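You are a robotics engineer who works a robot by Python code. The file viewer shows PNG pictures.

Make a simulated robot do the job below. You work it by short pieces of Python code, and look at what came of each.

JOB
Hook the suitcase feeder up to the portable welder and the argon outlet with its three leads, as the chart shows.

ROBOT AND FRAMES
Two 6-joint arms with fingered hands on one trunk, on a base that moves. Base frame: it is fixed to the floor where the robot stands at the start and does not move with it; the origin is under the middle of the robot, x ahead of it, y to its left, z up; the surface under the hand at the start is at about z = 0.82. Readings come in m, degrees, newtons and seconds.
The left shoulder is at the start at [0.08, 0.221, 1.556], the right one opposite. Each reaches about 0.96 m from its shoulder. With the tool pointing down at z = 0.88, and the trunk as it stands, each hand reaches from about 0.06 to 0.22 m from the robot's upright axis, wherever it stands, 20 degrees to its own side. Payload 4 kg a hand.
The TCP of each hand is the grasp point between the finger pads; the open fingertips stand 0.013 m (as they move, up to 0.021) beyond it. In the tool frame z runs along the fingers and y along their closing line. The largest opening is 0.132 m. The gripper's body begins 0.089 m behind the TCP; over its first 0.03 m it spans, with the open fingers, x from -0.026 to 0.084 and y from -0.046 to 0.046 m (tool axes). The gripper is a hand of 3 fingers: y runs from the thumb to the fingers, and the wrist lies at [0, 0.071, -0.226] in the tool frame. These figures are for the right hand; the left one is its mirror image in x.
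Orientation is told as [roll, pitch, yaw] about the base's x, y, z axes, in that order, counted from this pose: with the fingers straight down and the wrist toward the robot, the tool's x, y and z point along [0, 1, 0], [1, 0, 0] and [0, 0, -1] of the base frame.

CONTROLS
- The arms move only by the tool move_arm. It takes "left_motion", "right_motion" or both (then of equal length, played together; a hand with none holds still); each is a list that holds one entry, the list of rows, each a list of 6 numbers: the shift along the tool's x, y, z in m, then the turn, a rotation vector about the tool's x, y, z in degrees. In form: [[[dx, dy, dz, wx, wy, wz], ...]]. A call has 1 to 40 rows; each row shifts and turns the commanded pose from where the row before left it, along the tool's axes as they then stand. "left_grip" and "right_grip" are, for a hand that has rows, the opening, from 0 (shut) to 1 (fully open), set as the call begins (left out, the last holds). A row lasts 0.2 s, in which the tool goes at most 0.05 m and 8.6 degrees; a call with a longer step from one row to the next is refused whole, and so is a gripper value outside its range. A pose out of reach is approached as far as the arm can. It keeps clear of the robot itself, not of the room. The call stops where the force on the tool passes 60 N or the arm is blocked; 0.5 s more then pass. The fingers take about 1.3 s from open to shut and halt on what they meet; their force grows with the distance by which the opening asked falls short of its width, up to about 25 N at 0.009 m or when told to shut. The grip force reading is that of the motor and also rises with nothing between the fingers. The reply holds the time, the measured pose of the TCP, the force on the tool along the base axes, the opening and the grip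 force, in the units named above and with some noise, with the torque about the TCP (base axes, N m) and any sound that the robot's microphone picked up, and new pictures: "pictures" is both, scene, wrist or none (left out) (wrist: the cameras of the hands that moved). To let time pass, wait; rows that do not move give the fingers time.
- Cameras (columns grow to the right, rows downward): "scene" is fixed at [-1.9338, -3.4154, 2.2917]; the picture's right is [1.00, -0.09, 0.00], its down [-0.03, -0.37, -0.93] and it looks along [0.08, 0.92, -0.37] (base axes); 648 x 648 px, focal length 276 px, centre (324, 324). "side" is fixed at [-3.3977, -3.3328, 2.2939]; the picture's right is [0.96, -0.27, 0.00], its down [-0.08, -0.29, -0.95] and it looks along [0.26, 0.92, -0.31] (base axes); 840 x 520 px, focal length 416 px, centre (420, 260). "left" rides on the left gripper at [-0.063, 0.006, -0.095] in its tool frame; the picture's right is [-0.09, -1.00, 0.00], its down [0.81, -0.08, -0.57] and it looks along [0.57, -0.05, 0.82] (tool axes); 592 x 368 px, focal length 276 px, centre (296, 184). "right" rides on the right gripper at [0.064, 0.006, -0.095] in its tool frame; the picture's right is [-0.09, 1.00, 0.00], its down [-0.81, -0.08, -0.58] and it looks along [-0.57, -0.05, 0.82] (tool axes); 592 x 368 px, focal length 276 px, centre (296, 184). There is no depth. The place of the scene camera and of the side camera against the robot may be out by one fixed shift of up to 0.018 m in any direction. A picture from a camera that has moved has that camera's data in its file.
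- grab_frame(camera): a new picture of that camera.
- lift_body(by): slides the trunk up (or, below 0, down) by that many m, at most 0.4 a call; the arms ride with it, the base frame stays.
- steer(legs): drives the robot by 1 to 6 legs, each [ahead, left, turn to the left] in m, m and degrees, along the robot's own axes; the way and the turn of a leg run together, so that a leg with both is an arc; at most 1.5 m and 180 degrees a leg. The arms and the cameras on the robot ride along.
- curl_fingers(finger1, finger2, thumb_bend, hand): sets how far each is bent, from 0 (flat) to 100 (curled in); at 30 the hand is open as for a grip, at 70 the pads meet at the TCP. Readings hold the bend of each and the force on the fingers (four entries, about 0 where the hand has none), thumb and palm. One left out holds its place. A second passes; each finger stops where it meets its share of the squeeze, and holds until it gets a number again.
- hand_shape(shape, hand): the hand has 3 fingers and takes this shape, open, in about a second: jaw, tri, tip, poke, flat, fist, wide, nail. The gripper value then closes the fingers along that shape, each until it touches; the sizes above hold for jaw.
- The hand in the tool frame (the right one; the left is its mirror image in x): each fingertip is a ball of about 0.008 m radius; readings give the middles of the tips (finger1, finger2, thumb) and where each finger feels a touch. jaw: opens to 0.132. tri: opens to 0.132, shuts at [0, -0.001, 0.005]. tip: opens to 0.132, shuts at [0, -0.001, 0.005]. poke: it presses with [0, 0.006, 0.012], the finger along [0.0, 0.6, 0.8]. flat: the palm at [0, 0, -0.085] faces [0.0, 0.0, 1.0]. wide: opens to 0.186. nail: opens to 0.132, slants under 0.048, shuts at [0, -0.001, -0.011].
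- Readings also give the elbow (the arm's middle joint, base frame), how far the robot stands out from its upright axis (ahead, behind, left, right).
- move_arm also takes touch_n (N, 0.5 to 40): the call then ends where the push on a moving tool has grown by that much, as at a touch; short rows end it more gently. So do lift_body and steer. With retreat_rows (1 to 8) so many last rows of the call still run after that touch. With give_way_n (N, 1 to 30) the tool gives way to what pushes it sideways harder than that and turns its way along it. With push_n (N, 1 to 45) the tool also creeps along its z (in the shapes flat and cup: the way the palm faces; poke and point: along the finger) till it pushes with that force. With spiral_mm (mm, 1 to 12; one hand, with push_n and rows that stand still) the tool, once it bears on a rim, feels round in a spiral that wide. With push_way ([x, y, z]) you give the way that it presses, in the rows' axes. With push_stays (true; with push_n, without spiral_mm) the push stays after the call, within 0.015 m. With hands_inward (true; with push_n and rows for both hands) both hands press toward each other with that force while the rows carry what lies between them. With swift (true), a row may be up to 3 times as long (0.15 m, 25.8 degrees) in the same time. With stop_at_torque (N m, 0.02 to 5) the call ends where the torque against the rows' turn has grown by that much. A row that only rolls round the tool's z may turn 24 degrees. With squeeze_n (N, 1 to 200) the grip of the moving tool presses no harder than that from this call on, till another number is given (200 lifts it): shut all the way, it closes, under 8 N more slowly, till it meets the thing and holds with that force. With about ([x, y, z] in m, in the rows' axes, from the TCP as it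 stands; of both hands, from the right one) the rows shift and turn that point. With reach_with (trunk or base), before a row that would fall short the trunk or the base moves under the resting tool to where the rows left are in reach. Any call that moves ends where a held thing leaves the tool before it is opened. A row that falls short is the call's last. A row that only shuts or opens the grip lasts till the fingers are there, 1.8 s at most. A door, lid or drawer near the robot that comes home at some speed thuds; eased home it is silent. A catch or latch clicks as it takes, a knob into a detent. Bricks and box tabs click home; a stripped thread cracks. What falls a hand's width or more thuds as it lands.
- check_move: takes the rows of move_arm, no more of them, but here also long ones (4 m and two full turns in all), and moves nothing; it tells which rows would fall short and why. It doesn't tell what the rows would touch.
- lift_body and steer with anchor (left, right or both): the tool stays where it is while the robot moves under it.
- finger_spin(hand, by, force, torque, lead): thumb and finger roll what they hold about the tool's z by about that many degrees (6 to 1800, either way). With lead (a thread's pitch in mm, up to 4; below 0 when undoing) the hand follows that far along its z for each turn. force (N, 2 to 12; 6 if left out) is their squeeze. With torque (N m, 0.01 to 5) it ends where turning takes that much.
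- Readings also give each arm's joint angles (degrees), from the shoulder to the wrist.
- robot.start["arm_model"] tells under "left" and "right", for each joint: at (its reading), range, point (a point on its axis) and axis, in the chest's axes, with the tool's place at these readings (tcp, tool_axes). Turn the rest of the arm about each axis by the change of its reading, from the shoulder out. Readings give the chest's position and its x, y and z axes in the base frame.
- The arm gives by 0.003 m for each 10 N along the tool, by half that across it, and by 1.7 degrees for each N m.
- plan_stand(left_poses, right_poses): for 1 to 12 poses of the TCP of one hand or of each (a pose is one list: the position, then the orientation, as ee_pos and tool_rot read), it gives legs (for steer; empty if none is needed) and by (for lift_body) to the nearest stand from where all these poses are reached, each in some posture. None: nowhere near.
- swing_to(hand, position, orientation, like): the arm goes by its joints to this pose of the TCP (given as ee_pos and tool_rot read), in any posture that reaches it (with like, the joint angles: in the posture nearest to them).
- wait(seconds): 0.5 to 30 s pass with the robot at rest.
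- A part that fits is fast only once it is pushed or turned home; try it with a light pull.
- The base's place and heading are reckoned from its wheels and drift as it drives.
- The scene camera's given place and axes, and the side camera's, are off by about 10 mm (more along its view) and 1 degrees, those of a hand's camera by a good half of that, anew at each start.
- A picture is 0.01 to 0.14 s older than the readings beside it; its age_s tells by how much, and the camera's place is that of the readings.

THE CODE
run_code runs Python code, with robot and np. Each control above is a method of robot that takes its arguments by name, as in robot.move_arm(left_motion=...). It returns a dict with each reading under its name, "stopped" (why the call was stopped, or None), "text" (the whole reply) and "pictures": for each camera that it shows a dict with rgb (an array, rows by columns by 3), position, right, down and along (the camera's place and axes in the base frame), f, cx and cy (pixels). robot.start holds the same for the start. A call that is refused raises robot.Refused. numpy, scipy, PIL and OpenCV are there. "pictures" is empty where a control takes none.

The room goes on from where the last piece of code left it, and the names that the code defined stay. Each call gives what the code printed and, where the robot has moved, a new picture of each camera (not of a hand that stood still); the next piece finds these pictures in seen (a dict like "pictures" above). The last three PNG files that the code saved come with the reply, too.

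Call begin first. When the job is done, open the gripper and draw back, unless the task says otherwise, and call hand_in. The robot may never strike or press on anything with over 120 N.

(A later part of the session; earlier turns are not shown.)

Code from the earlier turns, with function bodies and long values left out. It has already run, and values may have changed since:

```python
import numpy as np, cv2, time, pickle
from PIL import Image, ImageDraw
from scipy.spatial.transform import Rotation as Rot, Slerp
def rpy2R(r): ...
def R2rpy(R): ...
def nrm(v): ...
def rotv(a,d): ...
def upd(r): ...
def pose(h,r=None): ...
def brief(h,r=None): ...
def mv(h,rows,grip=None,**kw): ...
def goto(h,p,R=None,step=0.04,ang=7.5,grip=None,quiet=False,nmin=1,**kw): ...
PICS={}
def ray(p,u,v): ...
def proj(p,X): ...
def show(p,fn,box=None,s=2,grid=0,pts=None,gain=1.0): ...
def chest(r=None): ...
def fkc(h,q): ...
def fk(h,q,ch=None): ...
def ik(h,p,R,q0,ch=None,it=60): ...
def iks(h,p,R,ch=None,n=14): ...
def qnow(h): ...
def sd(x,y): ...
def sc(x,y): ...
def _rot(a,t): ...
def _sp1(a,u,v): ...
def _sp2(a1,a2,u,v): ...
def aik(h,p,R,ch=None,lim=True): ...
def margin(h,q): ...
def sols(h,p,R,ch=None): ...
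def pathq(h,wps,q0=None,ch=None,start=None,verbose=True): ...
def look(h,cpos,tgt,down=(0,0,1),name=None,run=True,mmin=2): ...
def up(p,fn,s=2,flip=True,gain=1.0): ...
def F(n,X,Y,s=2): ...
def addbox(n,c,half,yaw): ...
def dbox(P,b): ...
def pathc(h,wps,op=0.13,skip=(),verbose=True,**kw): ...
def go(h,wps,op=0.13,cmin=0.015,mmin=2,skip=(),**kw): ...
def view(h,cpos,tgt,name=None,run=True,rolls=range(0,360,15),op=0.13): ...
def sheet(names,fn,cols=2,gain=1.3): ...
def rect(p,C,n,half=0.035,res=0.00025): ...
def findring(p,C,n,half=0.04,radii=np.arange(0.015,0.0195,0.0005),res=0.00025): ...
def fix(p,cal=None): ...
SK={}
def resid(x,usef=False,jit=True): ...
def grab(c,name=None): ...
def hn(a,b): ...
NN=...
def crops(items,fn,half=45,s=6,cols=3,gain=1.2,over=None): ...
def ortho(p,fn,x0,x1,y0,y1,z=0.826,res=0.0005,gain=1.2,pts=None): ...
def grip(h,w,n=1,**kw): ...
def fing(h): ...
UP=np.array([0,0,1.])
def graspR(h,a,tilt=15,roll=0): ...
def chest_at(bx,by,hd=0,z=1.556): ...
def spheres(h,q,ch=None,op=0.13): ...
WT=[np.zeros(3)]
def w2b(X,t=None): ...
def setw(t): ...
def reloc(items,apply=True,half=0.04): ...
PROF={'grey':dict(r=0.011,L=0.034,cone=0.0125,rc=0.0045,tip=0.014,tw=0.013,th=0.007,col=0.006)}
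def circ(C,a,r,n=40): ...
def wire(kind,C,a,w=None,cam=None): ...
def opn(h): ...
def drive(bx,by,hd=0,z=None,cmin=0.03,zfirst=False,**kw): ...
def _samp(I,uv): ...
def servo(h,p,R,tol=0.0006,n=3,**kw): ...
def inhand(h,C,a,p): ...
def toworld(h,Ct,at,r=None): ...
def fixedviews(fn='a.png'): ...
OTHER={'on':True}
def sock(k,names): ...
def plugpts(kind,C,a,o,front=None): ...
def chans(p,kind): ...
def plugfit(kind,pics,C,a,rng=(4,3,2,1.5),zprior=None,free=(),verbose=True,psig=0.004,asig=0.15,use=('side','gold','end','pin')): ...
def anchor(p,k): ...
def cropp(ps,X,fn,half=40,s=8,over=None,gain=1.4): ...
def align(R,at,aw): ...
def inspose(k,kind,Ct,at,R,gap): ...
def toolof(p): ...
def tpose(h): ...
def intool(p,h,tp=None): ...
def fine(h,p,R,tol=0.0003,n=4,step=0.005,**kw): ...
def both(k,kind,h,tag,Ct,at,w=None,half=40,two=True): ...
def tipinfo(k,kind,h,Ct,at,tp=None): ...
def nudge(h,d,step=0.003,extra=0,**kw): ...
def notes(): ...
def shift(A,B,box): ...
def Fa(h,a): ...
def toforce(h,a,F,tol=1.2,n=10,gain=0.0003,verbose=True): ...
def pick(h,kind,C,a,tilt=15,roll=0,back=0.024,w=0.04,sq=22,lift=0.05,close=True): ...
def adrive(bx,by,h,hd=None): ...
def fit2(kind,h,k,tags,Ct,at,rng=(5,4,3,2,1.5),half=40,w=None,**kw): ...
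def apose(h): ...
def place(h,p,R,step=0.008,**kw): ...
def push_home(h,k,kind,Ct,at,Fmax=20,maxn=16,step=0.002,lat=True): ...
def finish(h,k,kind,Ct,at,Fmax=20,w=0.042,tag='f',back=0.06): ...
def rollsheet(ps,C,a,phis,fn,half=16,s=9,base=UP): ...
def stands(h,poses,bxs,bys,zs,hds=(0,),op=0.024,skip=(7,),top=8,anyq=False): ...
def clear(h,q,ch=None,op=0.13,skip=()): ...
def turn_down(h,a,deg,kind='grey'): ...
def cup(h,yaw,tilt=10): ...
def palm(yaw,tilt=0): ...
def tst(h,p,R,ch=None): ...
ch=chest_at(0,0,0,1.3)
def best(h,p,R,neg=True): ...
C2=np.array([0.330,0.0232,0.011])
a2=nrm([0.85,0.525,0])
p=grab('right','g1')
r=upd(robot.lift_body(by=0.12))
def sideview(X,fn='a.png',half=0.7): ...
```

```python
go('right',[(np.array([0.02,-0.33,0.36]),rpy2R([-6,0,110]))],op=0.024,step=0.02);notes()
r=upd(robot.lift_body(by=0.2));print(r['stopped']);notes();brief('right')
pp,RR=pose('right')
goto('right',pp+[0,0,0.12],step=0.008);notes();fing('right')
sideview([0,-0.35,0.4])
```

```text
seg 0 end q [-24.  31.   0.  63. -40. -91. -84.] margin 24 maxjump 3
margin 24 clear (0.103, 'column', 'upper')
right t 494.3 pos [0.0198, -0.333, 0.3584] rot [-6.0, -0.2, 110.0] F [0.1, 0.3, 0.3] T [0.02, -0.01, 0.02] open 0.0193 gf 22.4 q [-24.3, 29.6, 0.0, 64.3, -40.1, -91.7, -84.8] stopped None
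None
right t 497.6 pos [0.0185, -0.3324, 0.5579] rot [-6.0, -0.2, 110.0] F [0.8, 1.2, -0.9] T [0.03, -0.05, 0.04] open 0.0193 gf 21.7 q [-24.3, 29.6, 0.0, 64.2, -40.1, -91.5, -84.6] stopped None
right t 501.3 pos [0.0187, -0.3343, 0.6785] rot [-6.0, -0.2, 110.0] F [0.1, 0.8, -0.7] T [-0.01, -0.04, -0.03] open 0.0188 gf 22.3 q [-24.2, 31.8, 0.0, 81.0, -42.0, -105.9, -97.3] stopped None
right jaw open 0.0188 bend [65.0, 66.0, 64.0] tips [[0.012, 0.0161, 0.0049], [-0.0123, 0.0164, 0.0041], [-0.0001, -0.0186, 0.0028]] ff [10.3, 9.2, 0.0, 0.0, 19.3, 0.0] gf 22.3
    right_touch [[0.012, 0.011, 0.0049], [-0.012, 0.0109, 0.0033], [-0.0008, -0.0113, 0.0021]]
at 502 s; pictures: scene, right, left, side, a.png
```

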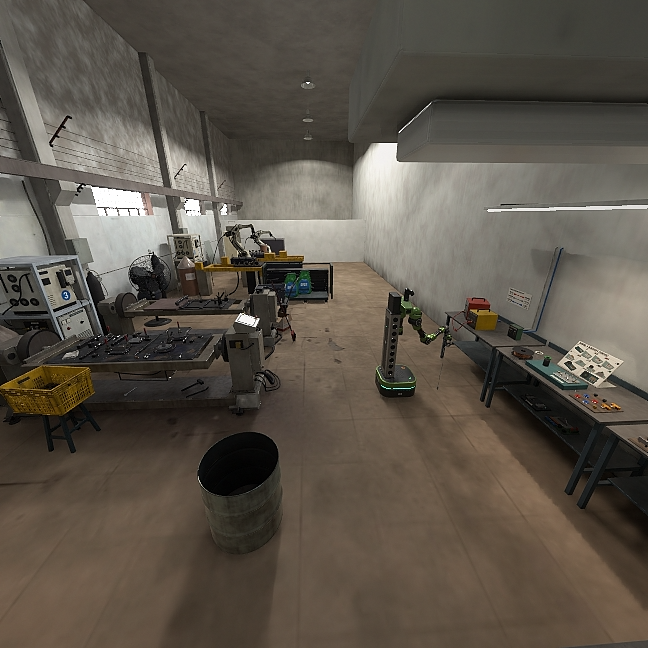

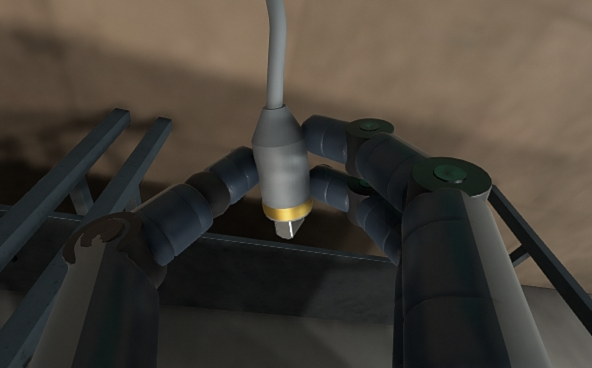

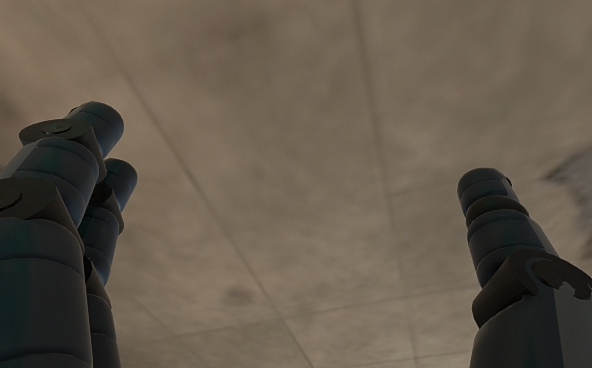

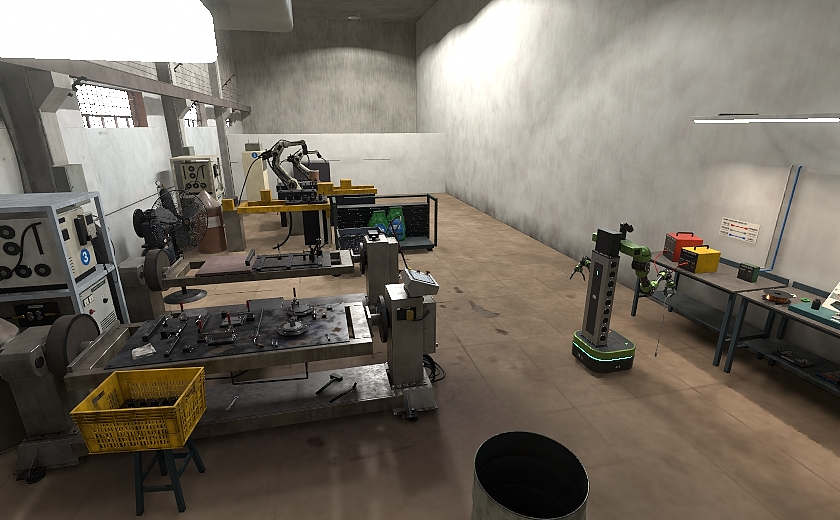

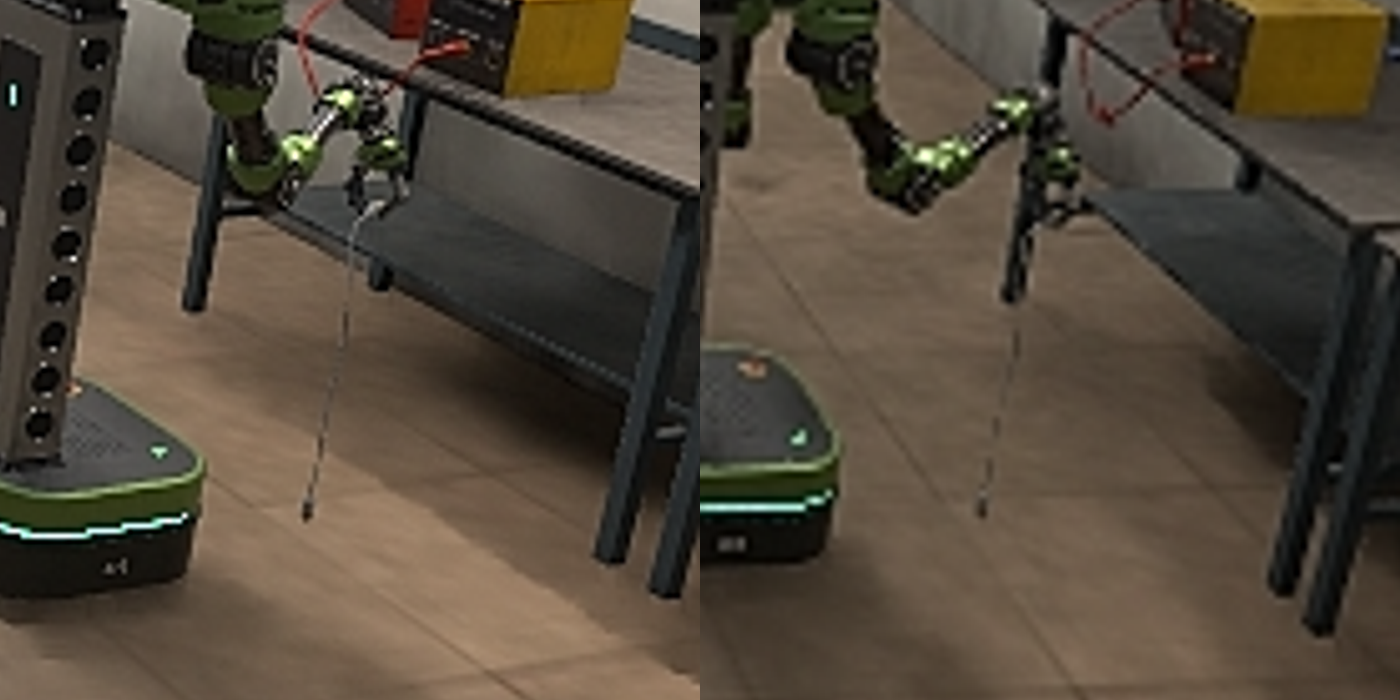

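```python
cp,_=chest();print(cp)
zc=cp[2]
W=[(np.array([0.05,-0.31,0.85]),palm(70,45)),(np.array([0.08,-0.29,1.05]),palm(50,5)),(np.array([0.08,-0.27,zc+0.10]),palm(40,-20))]
print(pathc('right',W,0.024))
brief('left')
WL=[(np.array([-0.30,0.25,0.6]),rpy2R([0,0,-60])),(np.array([-0.15,0.05,0.58]),cup('left',-25,45)),(np.array([-0.08,-0.14,0.57]),cup('left',-25,10))]
print(pathc('left',WL,0.13))
print(R2rpy(cup('left',-25,10)),R2rpy(cup('left',-25,80)))
```

```text
[-0.6169 -0.293   1.1068]
seg 0 end q [ -10.   43.    0.   90.    6. -130.  -56.] margin -15 maxjump 4
seg 1 end q [  -6.   43.    0.  108.   32. -112.  -21.] margin -14 maxjump 4
seg 2 end q [-11.  48.   0. 114.  26. -94.  -9.] margin 5 maxjump 4
margin -15 clear (0.103, 'column', 'upper')
(np.float64(-14.721780147343765), 0.103)
left t 501.3 pos [-0.5475, 0.3551, 0.6536] rot [-0.1, -0.2, -23.9] F [-0.6, -0.4, -0.2] T [-0.03, 0.01, -0.03] open 0.1316 gf 0.0 q [81.0, 8.0, 0.0, 112.6, -39.4, -104.2, -121.3] stopped None
seg 0 end q [  42.    2.    0.  110.  -39.  -99. -114.] margin 11 maxjump 3
seg 1 end q [  41.   -1.    0.   98.   57. -117.   24.] margin -26 maxjump 6
seg 2 end q [ 16.  -8.   0.  84.  84. -81.  -7.] margin 1 maxjump 6
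margin -26 clear (0.085, 'column', 'upper')
(np.float64(-25.593999100749954), 0.085)
[-80.   0.  65.] [-10.  -0.  65.]
at 502 s; pictures: none, as the robot has not moved
```

```python
print(OTHER)
```

```text
rpy2R (r)
R2rpy (R)
nrm (v)
Rzy (z, y)
Rzx (z, x)
rotv (a, d)
rows_to (p0, Ra, p1, Rb, step=0.04, ang=7.5, nmin=1)
chk (h, p, R, p0=None, Ra=None)
ray (p, u, v)
onplane (p, u, v, p0, n)
campose (h, cpos, target, down=(0, 0, -1))
chest (r=None)
fkc (h, q)
fk (h, q, ch=None)
ik (h, p, R, q0, ch=None, it=60)
iks (h, p, R, ch=None, n=14)
sd (x, y)
sc (x, y)
_rot (a, t)
_sp1 (a, u, v)
_sp2 (a1, a2, u, v)
margin (h, q)
sols (h, p, R, ch=None)
look (h, cpos, tgt, down=(0, 0, 1), name=None, run=True, mmin=2)
F (n, X, Y, s=2)
addbox (n, c, half, yaw)
dbox (P, b)
spheres (h, q, ch=None, op=0.13)
clear (h, q, ch=None, op=0.13, skip=())
least_squares (fun, x0, jac='2-point', bounds=(-inf, inf), method='trf', ftol=1e-08, xtol=1e-08, gtol=1e-08, x_scale=None, loss='linear', f_scale=1.0, diff_step=None, tr_solver=None, tr_options=None, jac_sparsity=None, max_nfev=None, verbose=0, args=(), kwargs=None, callback=None, workers=None)
rect (p, C, n, half=0.035, res=0.00025)
fix (p, cal=None)
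resid (x, usef=False, jit=True)
hn (a, b)
chest_at (bx, by, hd=0, z=1.556)
w2b (X, t=None)
setw (t)
circ (C, a, r, n=40)
plugpts (kind, C, a, o, front=None)
_samp (I, uv)
servo (h, p, R, tol=0.0006, n=3, **kw)
inhand (h, C, a, p)
toworld (h, Ct, at, r=None)
chans (p, kind)
fine (h, p, R, tol=0.0003, n=4, step=0.005, **kw)
shift (A, B, box)
cup (h, yaw, tilt=10)
palm (yaw, tilt=0)
tst (h, p, R, ch=None)
best (h, p, R, neg=True)
sideview (X, fn='a.png', half=0.7)
{'on': True}
at 502 s; pictures: none, as the robot has not moved
```

```python
def qfor(h,p,R,q0=None,ch=None):
    q0=qnow(h) if q0 is None else q0
    S=[q for q in aik(h,np.array(p,float),R,ch) if q[5]*q0[5]>0]
    if not S: raise RuntimeError('no ik')
    return min(S,key=lambda q:np.abs(np.array(q)-q0).max())
def jgo(h,tg,op=0.13,n=30,run=True,cmin=0.02,skip=(),ch=None,q0=None,**kw):
    from scipy.interpolate import PchipInterpolator
    Q=[np.array(qnow(h) if q0 is None else q0,float)]
    for t in tg: Q.append(np.array(qfor(h,*t,q0=Q[-1],ch=ch) if len(t)==2 else t,float))
    Q=np.array(Q);d=np.r_[0,np.cumsum(np.linalg.norm(np.diff(Q,axis=0),axis=1)+1e-6)];I=PchipInterpolator(d/d[-1],Q)
    t=np.linspace(0,1,n+1);s=t-np.sin(2*np.pi*t)/(2*np.pi)*0.9;qs=I(s)
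    P=[fk(h,q,ch)[:2] for q in qs];cl=min(clear(h,q,ch,op,skip) for q in qs);m=min(margin(h,q) for q in qs)
    st=max(np.linalg.norm(b[0]-a[0]) for a,b in zip(P[:-1],P[1:]));an=max(np.degrees(Rot.from_matrix(a[1].T@b[1]).magnitude()) for a,b in zip(P[:-1],P[1:]))
    print(h,'end q',np.round(Q[-1]).astype(int),'margin %.0f'%m,'clear',cl,'step %.3f ang %.1f'%(st,an))
    if not run:
        for p,R in P[::max(1,n//6)]: print('   ',np.round(p,2),'x',np.round(R[:,0],2),'z',np.round(R[:,2],2))
        return Q[-1]
    if m<1 or cl[0]<cmin or st>0.049 or an>8.4: raise RuntimeError('jgo refused')
    pp,RR=pose(h);dp=pp-P[0][0];dR=P[0][1].T@RR;rv=Rot.from_matrix(dR).as_rotvec()
    P=[(p+dp*(1-k),R@Rot.from_rotvec(rv*(1-k)).as_matrix()) for (p,R),k in zip(P,s)]
    rows=[list(map(float,np.r_[a[1].T@(b[0]-a[0]),np.degrees(Rot.from_matrix(a[1].T@b[1]).as_rotvec())])) for a,b in zip(P[:-1],P[1:])]
    r=mv(h,rows,**kw);notes();brief(h)
    if r['stopped']: raise RuntimeError(r['stopped'])
    return r
print(fk('right',qnow('right'))[:2],pose('right'))
jgo('right',[([0.08,-0.27,zc+0.10],palm(40,-20))],0.024,n=40,run=False)
jgo('left',[([-0.08,-0.10,0.57],cup('left',-25,10))],0.13,n=40,run=False)
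```

```text
(array([ 0.0154, -0.3343,  0.6817]), array([[-0.9345, -0.3423,  0.0981],
       [-0.34  ,  0.9396,  0.0398],
       [-0.1058,  0.004 , -0.9944]])) (array([ 0.0187, -0.3343,  0.6785]), array([[-0.9347, -0.342 ,  0.097 ],
       [-0.3398,  0.9397,  0.039 ],
       [-0.1045,  0.0035, -0.9945]]))
right end q [-11  48   0 114  26 -94  -9] margin 9 clear (0.103, 'column', 'upper') step 0.029 ang 6.1
    [ 0.02 -0.33  0.68] x [-0.93 -0.34 -0.11] z [ 0.1   0.04 -0.99]
    [ 0.03 -0.33  0.69] x [-0.94 -0.31 -0.17] z [ 0.15  0.1  -0.98]
    [ 0.06 -0.3   0.74] x [-0.92 -0.14 -0.37] z [ 0.32  0.3  -0.9 ]
    [ 0.11 -0.26  0.87] x [-0.79  0.25 -0.55] z [ 0.58  0.58 -0.57]
    [ 0.13 -0.25  1.03] x [-0.65  0.64 -0.41] z [ 0.73  0.68 -0.1 ]
    [ 0.1  -0.26  1.15] x [-0.62  0.77 -0.15] z [0.74 0.64 0.22]
    [ 0.08 -0.27  1.2 ] x [-0.64  0.77 -0.02] z [0.72 0.61 0.32]
left end q [ 23  -6   0  82  83 -88  -8] margin 11 clear (0.101, 'column', 'upper') step 0.039 ang 7.3
    [-0.55  0.35  0.66] x [ 0.4   0.92 -0.  ] z [ 0.01 -0.   -1.  ]
    [-0.52  0.36  0.64] x [0.42 0.91 0.04] z [ 0.08  0.   -1.  ]
    [-0.4   0.34  0.6 ] x [0.43 0.89 0.14] z [ 0.36 -0.03 -0.93]
    [-0.21  0.23  0.57] x [0.31 0.95 0.04] z [ 0.75 -0.22 -0.63]
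    [-0.1   0.07  0.58] x [ 0.17  0.83 -0.53] z [ 0.9  -0.35 -0.26]
    [-0.07 -0.05  0.58] x [-0.    0.38 -0.92] z [ 0.91 -0.38 -0.16]
    [-0.08 -0.09  0.57] x [-0.13  0.12 -0.98] z [ 0.9  -0.41 -0.17]
at 502 s; pictures: none, as the robot has not moved
```

```python
jgo('right',[([0.08,-0.27,zc+0.10],palm(40,-20))],0.024,n=40);fing('right')
jgo('left',[([-0.09,-0.10,0.57],cup('left',-30,10))],0.13,n=40)
upd(robot.wait(seconds=3))
p=grab('left','m0');show(p,'b.png')
sideview([0,-0.3,0.85])
```

```text
right end q [-11  48   0 114  26 -94  -9] margin 9 clear (0.103, 'column', 'upper') step 0.029 ang 6.1
right t 513.8 pos [0.0803, -0.2663, 1.2073] rot [-179.7, -70.4, -140.3] F [0.4, -0.4, -1.7] T [-0.03, -0.01, -0.03] open 0.0188 gf 22.2 q [-11.5, 48.2, 0.0, 114.2, 25.9, -94.5, -8.2] stopped None
right jaw open 0.0188 bend [66.0, 66.0, 64.0] tips [[0.0123, 0.0144, 0.0052], [-0.0123, 0.0164, 0.0041], [-0.0001, -0.0186, 0.0028]] ff [10.7, 9.0, 0.1, 0.0, 20.6, 0.0] gf 22.2
    right_touch [[0.0108, 0.0103, 0.0045], [-0.0123, 0.011, 0.0044], [-0.0002, -0.0107, 0.004]]
left end q [ 25  -5   0  80  81 -94  -9] margin 11 clear (0.102, 'column', 'upper') step 0.038 ang 7.0
left t 522.4 pos [-0.0898, -0.0973, 0.5712] rot [-80.0, -0.1, 60.2] F [-0.3, 0.4, 0.2] T [0.02, 0.02, 0.02] open 0.1316 gf 0.0 q [25.6, -5.1, 0.0, 81.4, 81.0, -94.6, -8.3] stopped None
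at 525 s; pictures: scene, right, left, side, b.png, a.png
```

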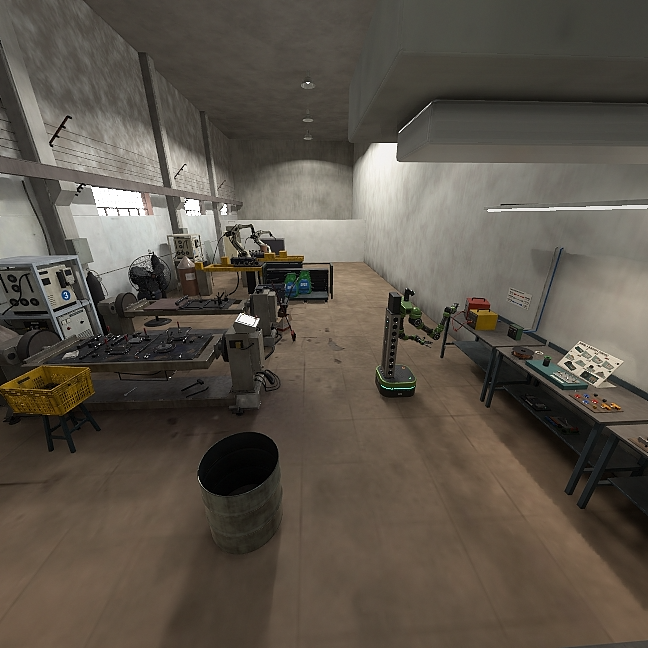

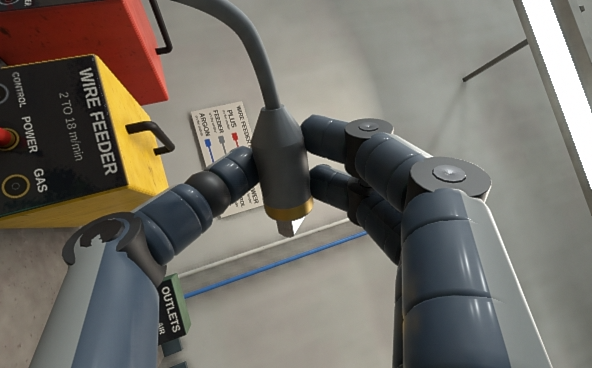

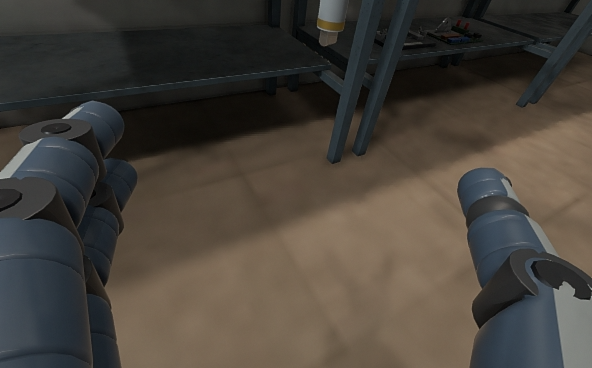

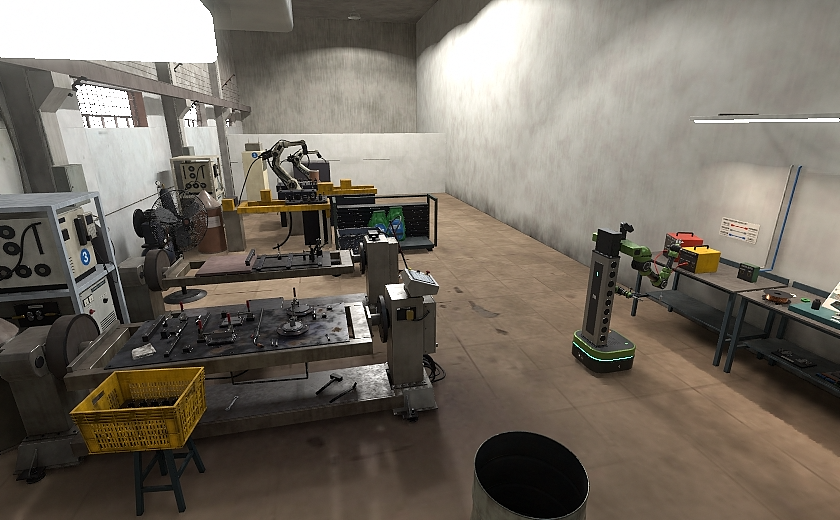

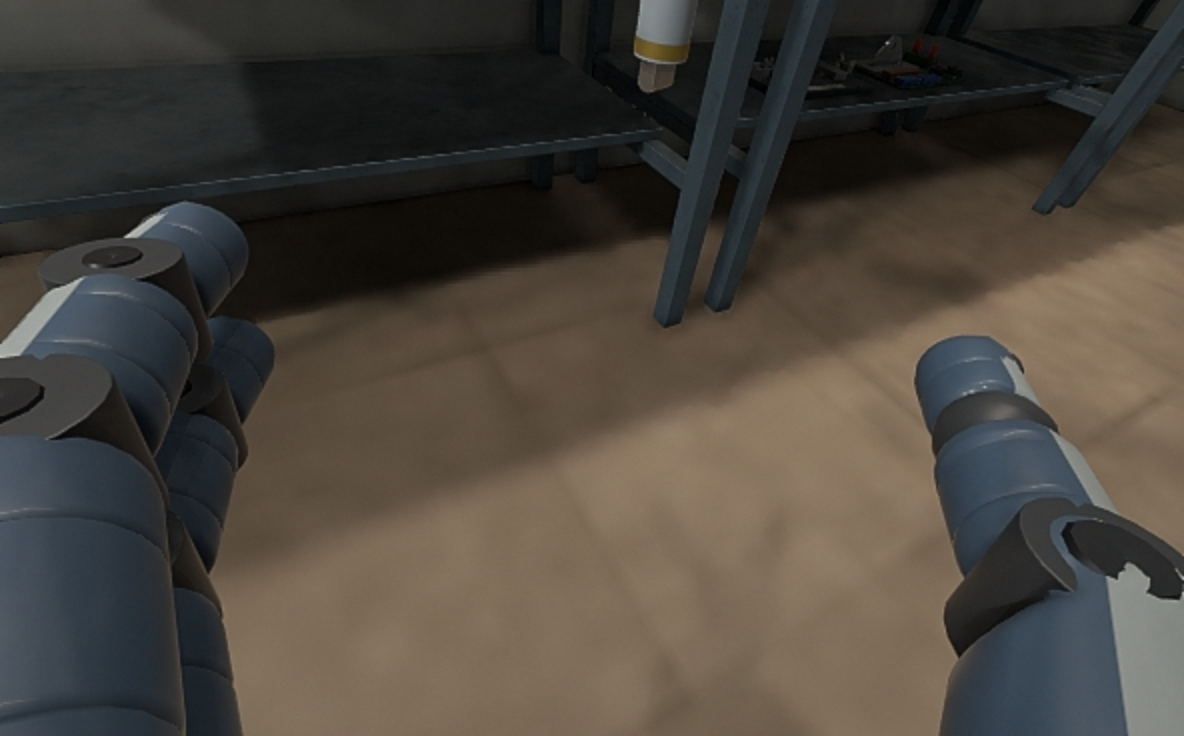

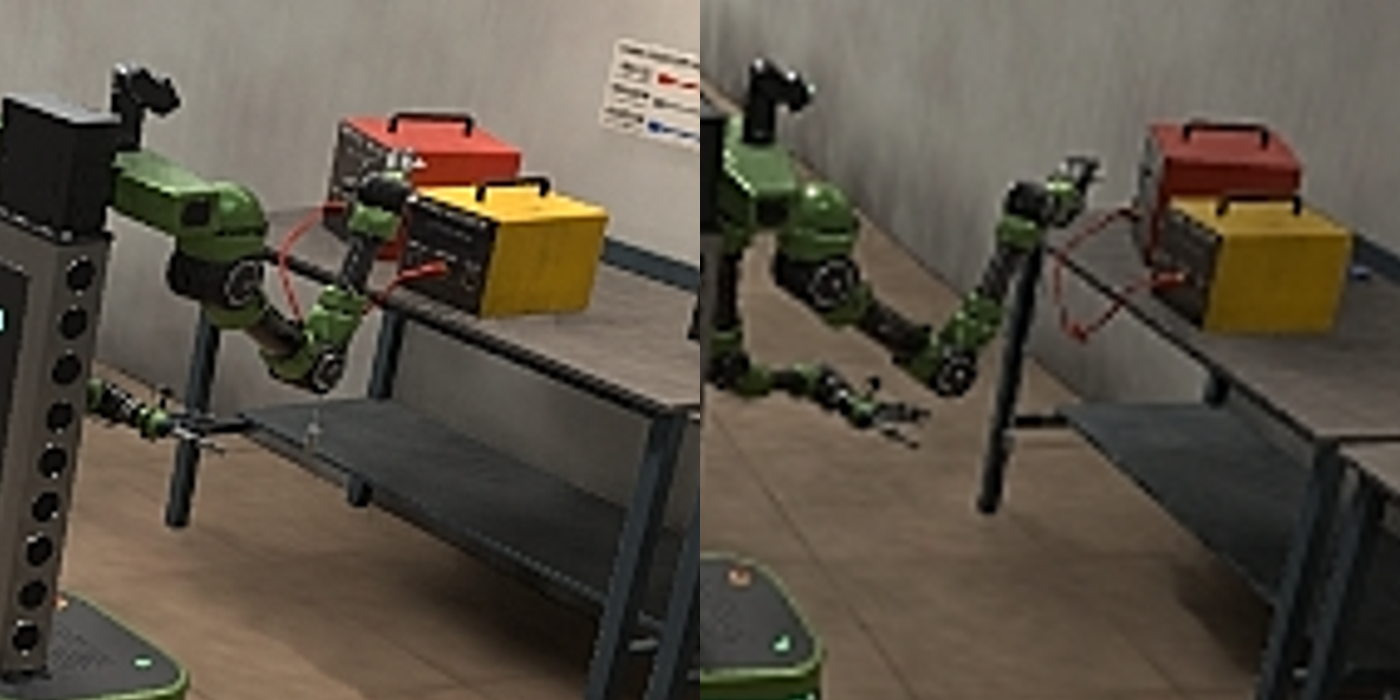

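```python
p=PICS['m0']
d=ray(p,330.5,26);d=d[1] if isinstance(d,tuple) else d
d=nrm(d);dep=2*PROF['grey']['r']*p['f']/27.0
C=p['position']+d*dep/(d@p['along']);print(C)
for i in range(3):
    q=grab('left','m0%d'%i);upd(robot.wait(seconds=0.5))
    Ci,ai=plugfit('grey',[q],C,-UP,rng=(5,3,2))
C1,a1=Ci,ai
R=cup('left',-30,10)
goto('left',C1+[0,0,0.012]-R[:,2]*0.035,R,step=0.012)
p=grab('left','m1');C1,a1=plugfit('grey',[p,q],C1,a1,rng=(5,3,2))
cropp([p],C1,'a.png',half=50,s=7,over=wire('grey',C1,a1),gain=1.3);cropp([p],C1,'b.png',half=30,s=12,gain=1.3)
```

```text
[ 0.0484 -0.2024  0.5805]
grey C [ 0.0487 -0.2023  0.5813] a [ 0.0767 -0.0449 -0.996 ] n [39] med px 0.19 sd mm [1.76 1.3  0.7 ] deg [1.2 1.9] {}
grey C [ 0.0486 -0.2023  0.5812] a [ 0.069  -0.0413 -0.9968] n [39] med px 0.17 sd mm [1.78 1.31 0.72] deg [1.2 1.9] {}
grey C [ 0.049  -0.2026  0.581 ] a [ 0.0576 -0.0381 -0.9976] n [39] med px 0.19 sd mm [1.81 1.35 0.73] deg [1.2 2. ] {}
left t 530.6 pos [0.0195, -0.1848, 0.5997] rot [-80.0, -0.1, 60.2] F [0.0, 0.5, -0.3] T [0.0, 0.01, 0.02] open 0.1316 gf 0.0 q [7.5, 6.0, 0.0, 73.9, 84.4, -77.5, -2.5] stopped None
grey C [ 0.0543 -0.2067  0.5792] a [ 0.0562 -0.028  -0.998 ] n [55, 38] med px 0.21 sd mm [0.16 0.13 0.17] deg [0.4 0.6] {}
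at 531 s; pictures: scene, left, side, a.png, b.png
```

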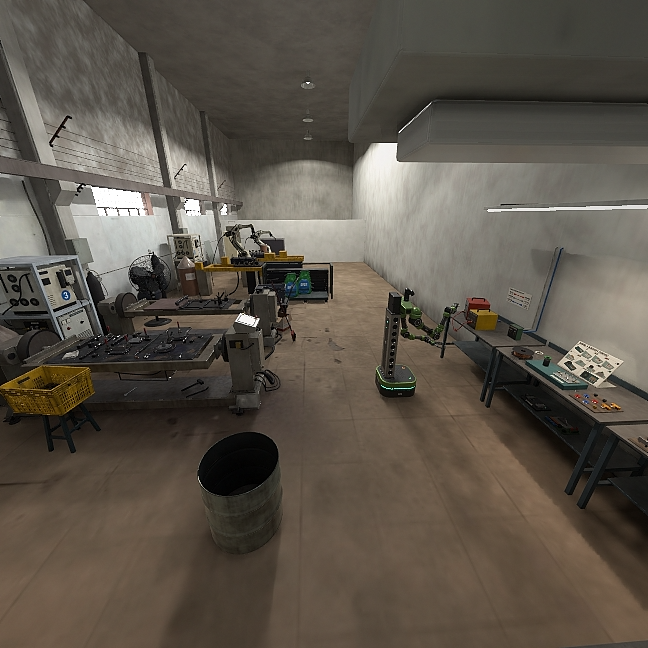

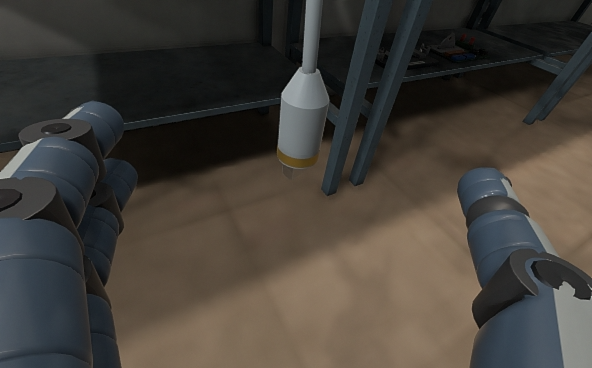

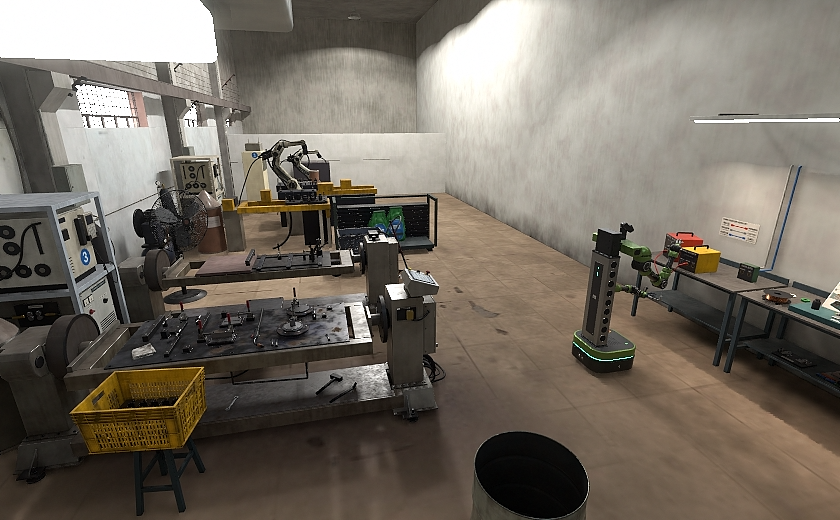

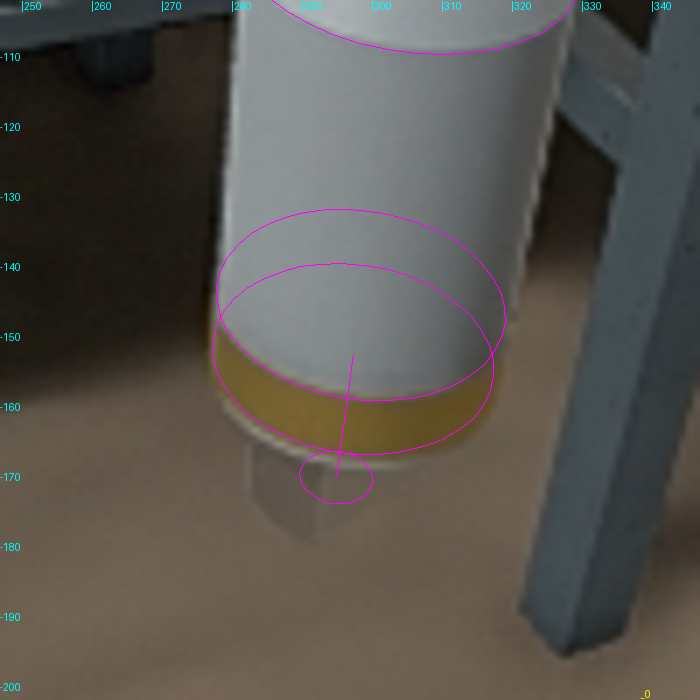

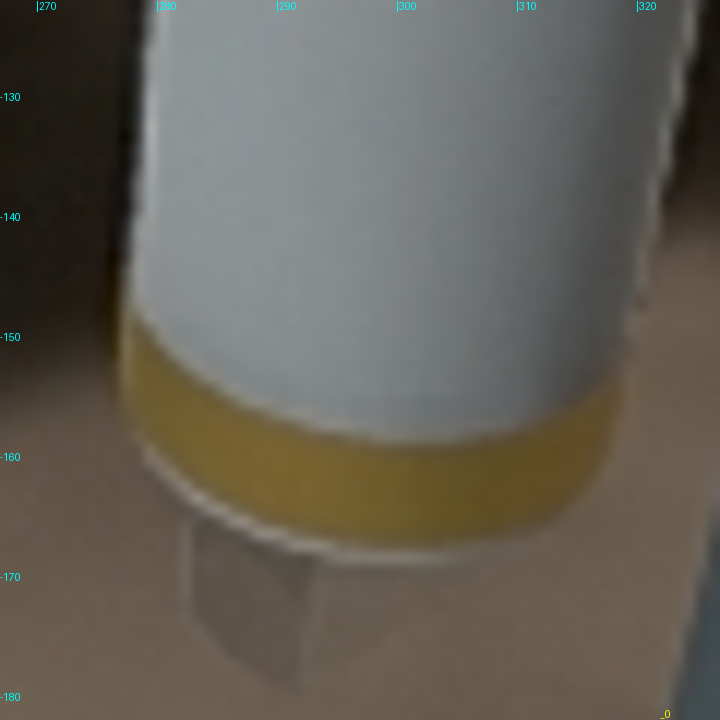

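```python
def wsheet(ps,C,a,ws,labels,fn,half=16,s=9,gain=1.4):
    rows=[]
    for p in ps:
        row=[]
        for w,lb in zip(ws,labels):
            L=None if w is None else wire('grey',C,a,nrm(w-a*(w@a)))[4:]
            PICS['_']=p;crops([('_',C+a*0.007)],'tmp.bmp',half,s,1,gain,L);im=Image.open('tmp.bmp').convert('RGB');ImageDraw.Draw(im).text((30,20),str(lb),fill=(255,255,0));row.append(np.array(im))
        rows.append(np.hstack(row))
    Image.fromarray(np.vstack(rows)).save(fn)
hv=lambda y: np.array([np.cos(np.radians(y)),np.sin(np.radians(y)),0])
ys=[-60,-70,-80,-90]
wsheet([PICS['m1'],PICS['m02']],C1,a1,[None]+[hv(y) for y in ys],['-']+ys,'a.png',half=16,s=10)
```

```text
at 531 s; pictures: a.png
```

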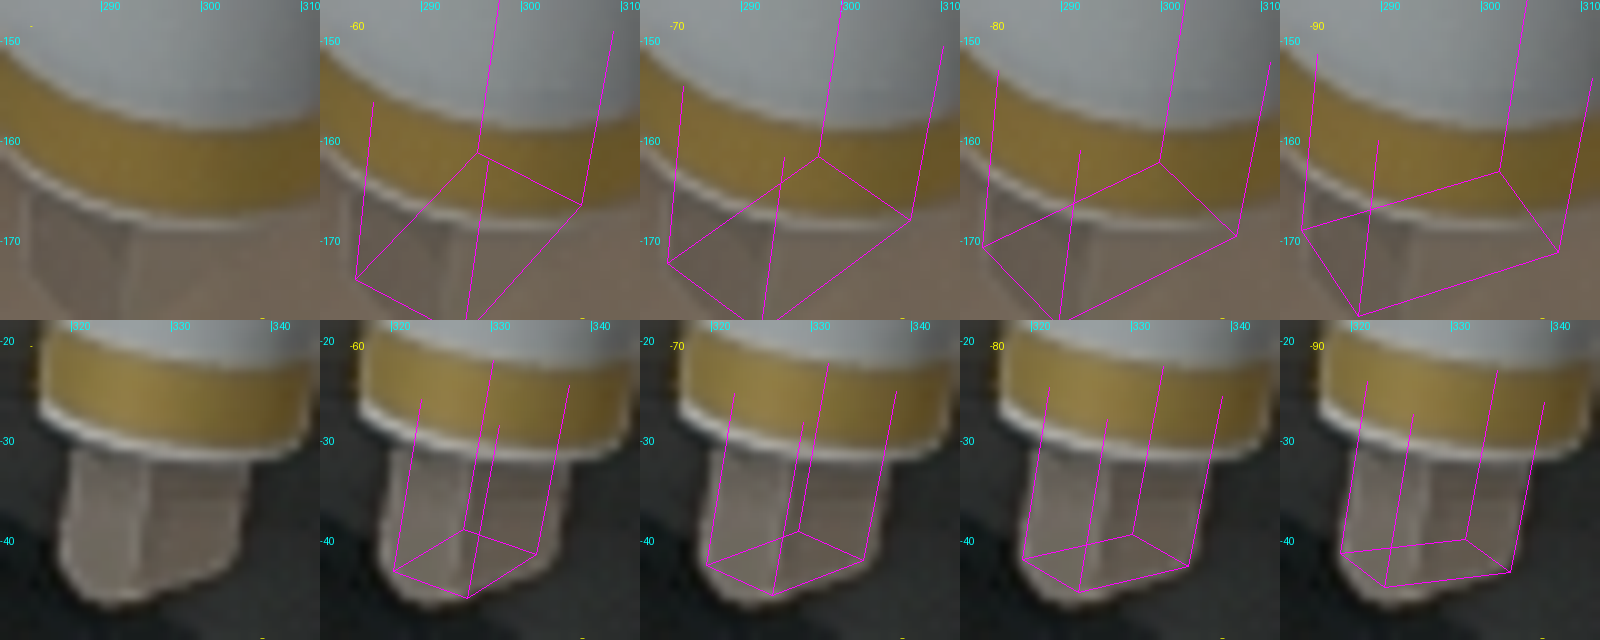

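```python
def insR(h,k,tilt,roll=0): return graspR(h,-NN[k],tilt,roll)
def insP(h,k,tilt,back=0.020,gap=0.0,roll=0):
    R=insR(h,k,tilt,roll);return SK[k]+NN[k]*(back+gap)-R[:,2]*0.005,R
print(SK,WT)
OTHER['on']=False
for tilt in(8,12,15):
    print('tilt',tilt,'left FEEDER');stands('left',[insP('left','FEEDER',tilt),insP('left','FEEDER',tilt,gap=0.06)],[-0.2,-0.125,-0.05,0.0],[-0.1,0,0.1,0.2],[1.45,1.55],top=3)
    print('right CONTROL');stands('right',[insP('right','CONTROL',tilt),insP('right','CONTROL',tilt,gap=0.06)],[-0.2,-0.125,-0.05,0.0],[-0.1,0,0.1,0.2],[1.45,1.55],top=3)
OTHER['on']=True
```

```text
{'FEEDER': array([0.5352, 0.2202, 0.8944]), 'REMOTE': array([0.5605, 0.2806, 0.8946]), 'PLUS': array([0.5859, 0.3409, 0.8946]), 'MINUS': array([0.6115, 0.4012, 0.8946]), 'GAS': array([ 0.4362, -0.1522,  0.8949]), 'POWER': array([ 0.4386, -0.0806,  0.8948]), 'CONTROL': array([ 0.441 , -0.0091,  0.8947]), 'AIR': array([ 0.7428, -0.5015,  0.8955]), 'ARGON': array([ 0.7437, -0.4298,  0.8954])} [array([0.0113, 0.0203, 0.0235])]
tilt 8 left FEEDER
right CONTROL
tilt 12 left FEEDER
(20, (-0.2, -0.1, 1.45, 0), (0.01, 'red', 'flange'), [[6, 31, 0, 60, -33, -65, -107], [9, 21, 0, 76, -30, -68, -113]])
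(20, (-0.2, -0.1, 1.55, 0), (0.01, 'red', 'flange'), [[6, 39, 0, 29, -43, -46, -90], [9, 24, 0, 54, -36, -52, -102]])
(20, (-0.2, 0, 1.45, 0), (0.01, 'red', 'flange'), [[-4, 31, 0, 61, -36, -70, -98], [-2, 20, 0, 77, -34, -74, -104]])
right CONTROL
(6, (-0.2, -0.1, 1.45, 0), (0.003, 'yel', 'knuckle'), [[-38, 46, 0, 33, -37, -99, -45], [-42, 34, 0, 56, -37, -109, -49]])
(6, (-0.2, 0, 1.45, 0), (0.003, 'yel', 'knuckle'), [[-30, 31, 0, 60, -40, -103, -59], [-33, 22, 0, 75, -41, -109, -60]])
(6, (-0.2, 0, 1.55, 0), (0.003, 'yel', 'knuckle'), [[-30, 40, 0, 27, -39, -84, -44], [-33, 25, 0, 53, -38, -95, -48]])
tilt 15 left FEEDER
(24, (-0.2, -0.1, 1.45, 0), (0.012, 'red', 'knuckle'), [[7, 29, 0, 63, -31, -63, -107], [10, 20, 0, 78, -28, -65, -113]])
(24, (-0.2, -0.1, 1.55, 0), (0.012, 'red', 'knuckle'), [[7, 35, 0, 35, -41, -45, -91], [10, 22, 0, 57, -34, -50, -102]])
(24, (-0.2, 0, 1.45, 0), (0.012, 'red', 'knuckle'), [[-4, 28, 0, 64, -36, -69, -98], [-1, 18, 0, 79, -34, -72, -103]])
right CONTROL
(10, (-0.2, 0, 1.55, 0), (0.005, 'yel', 'knuckle'), [[-30, 36, 0, 33, -41, -85, -43], [-34, 23, 0, 55, -40, -94, -46]])
(10, (-0.2, 0.1, 1.45, 0), (0.005, 'yel', 'knuckle'), [[-21, 22, 0, 75, -43, -99, -68], [-24, 13, 0, 88, -43, -103, -68]])
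(10, (-0.2, 0.1, 1.55, 0), (0.005, 'yel', 'knuckle'), [[-21, 25, 0, 53, -42, -85, -55], [-24, 14, 0, 69, -42, -91, -57]])
at 531 s; pictures: none, as the robot has not moved
```

```python
def spin(h,X,deg,n=25,**kw):
    pp,RR=pose(h);X=np.array([X[0],X[1],pp[2]]);tg=[]
    for k in(0.5,1):
        M=rotv(UP,deg*k);tg.append((X+M@(pp-X),M@RR))
    return jgo(h,tg,0.024,n=n,**kw)
spin('right',C1,-45)
upd(robot.wait(seconds=3))
p=grab('left','m2');C1,a1=plugfit('grey',[p],C1,a1,rng=(12,8,5,3,2))
ys=[-100,-110,-120,-130]
cropp([p],C1,'b.png',half=60,s=6,over=wire('grey',C1,a1),gain=1.3)
wsheet([p],C1,a1,[None]+[hv(y) for y in ys],['-']+ys,'a.png',half=20,s=8)
```

```text
right end q [-38  47   0 118 -41 -99  11] margin 16 clear (0.103, 'column', 'upper') step 0.003 ang 3.5
right t 536.2 pos [0.0298, -0.268, 1.2084] rot [-179.7, -70.2, 174.7] F [-0.6, 0.9, -1.1] T [-0.02, 0.01, -0.03] open 0.0196 gf 21.9 q [-38.2, 47.0, 0.0, 118.6, -41.6, -99.6, 10.2] stopped None
grey C [ 0.0518 -0.2054  0.5814] a [ 0.0344 -0.021  -0.9992] n [54] med px 0.14 sd mm [0.33 0.22 0.36] deg [0.4 0.7] {}
at 539 s; pictures: scene, right, side, b.png, a.png
```

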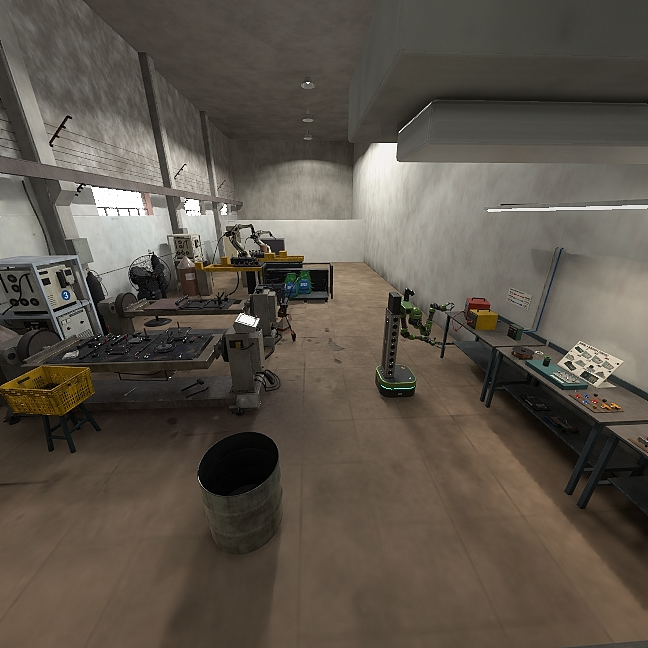

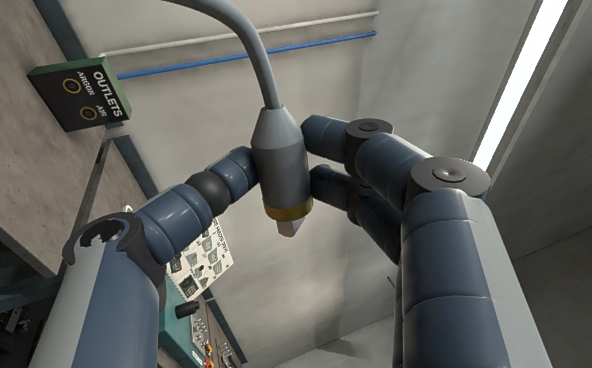

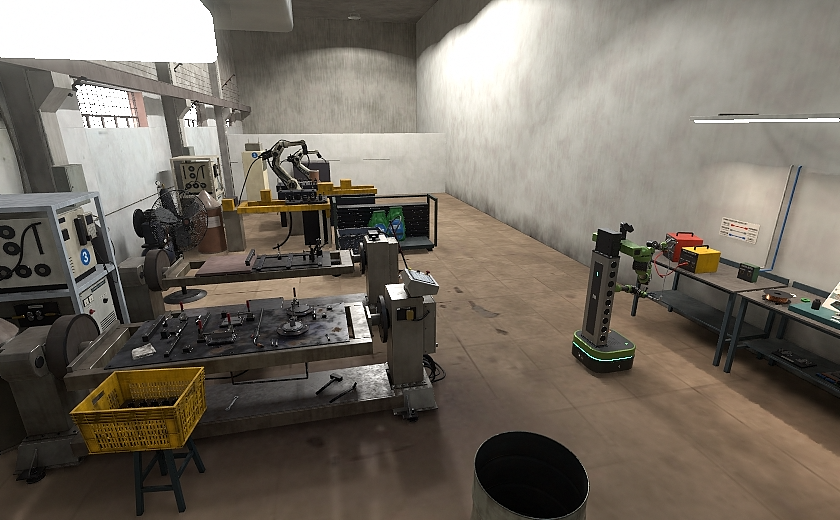

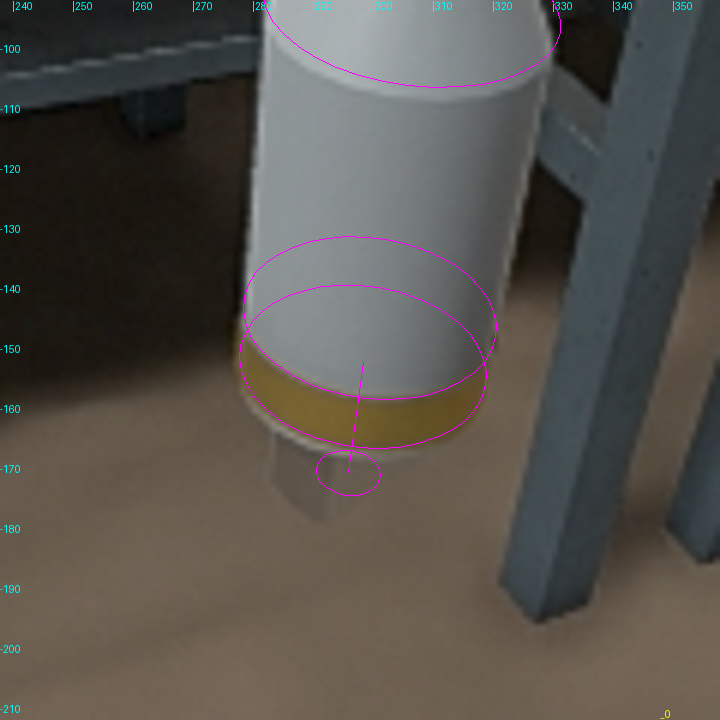

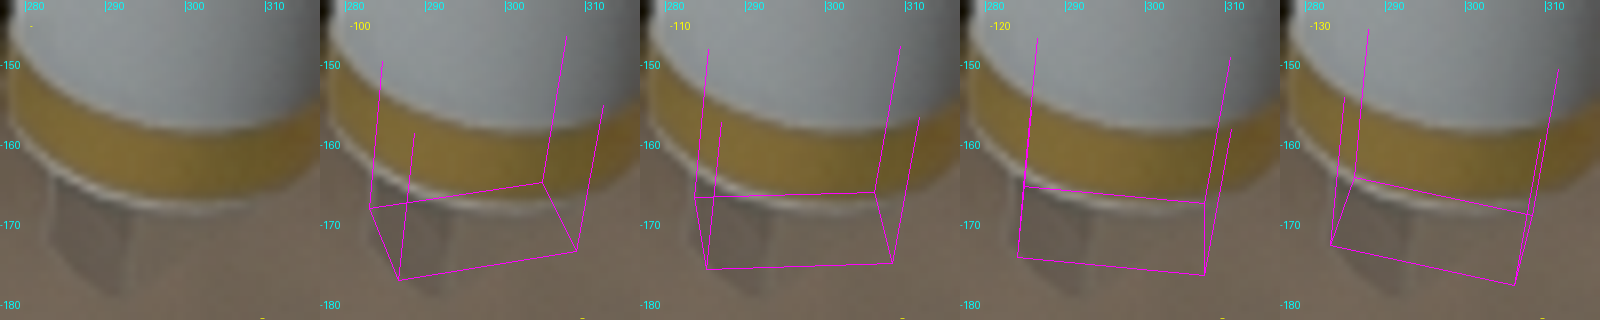

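```python
upd(robot.wait(seconds=10))
p=grab('left','m3')
cropp([PICS['m1'],PICS['m2'],PICS['m3']],C1+a1*0.005,'a.png',half=26,s=10,gain=1.3)
```

```text
at 549 s; pictures: scene, side, a.png
```

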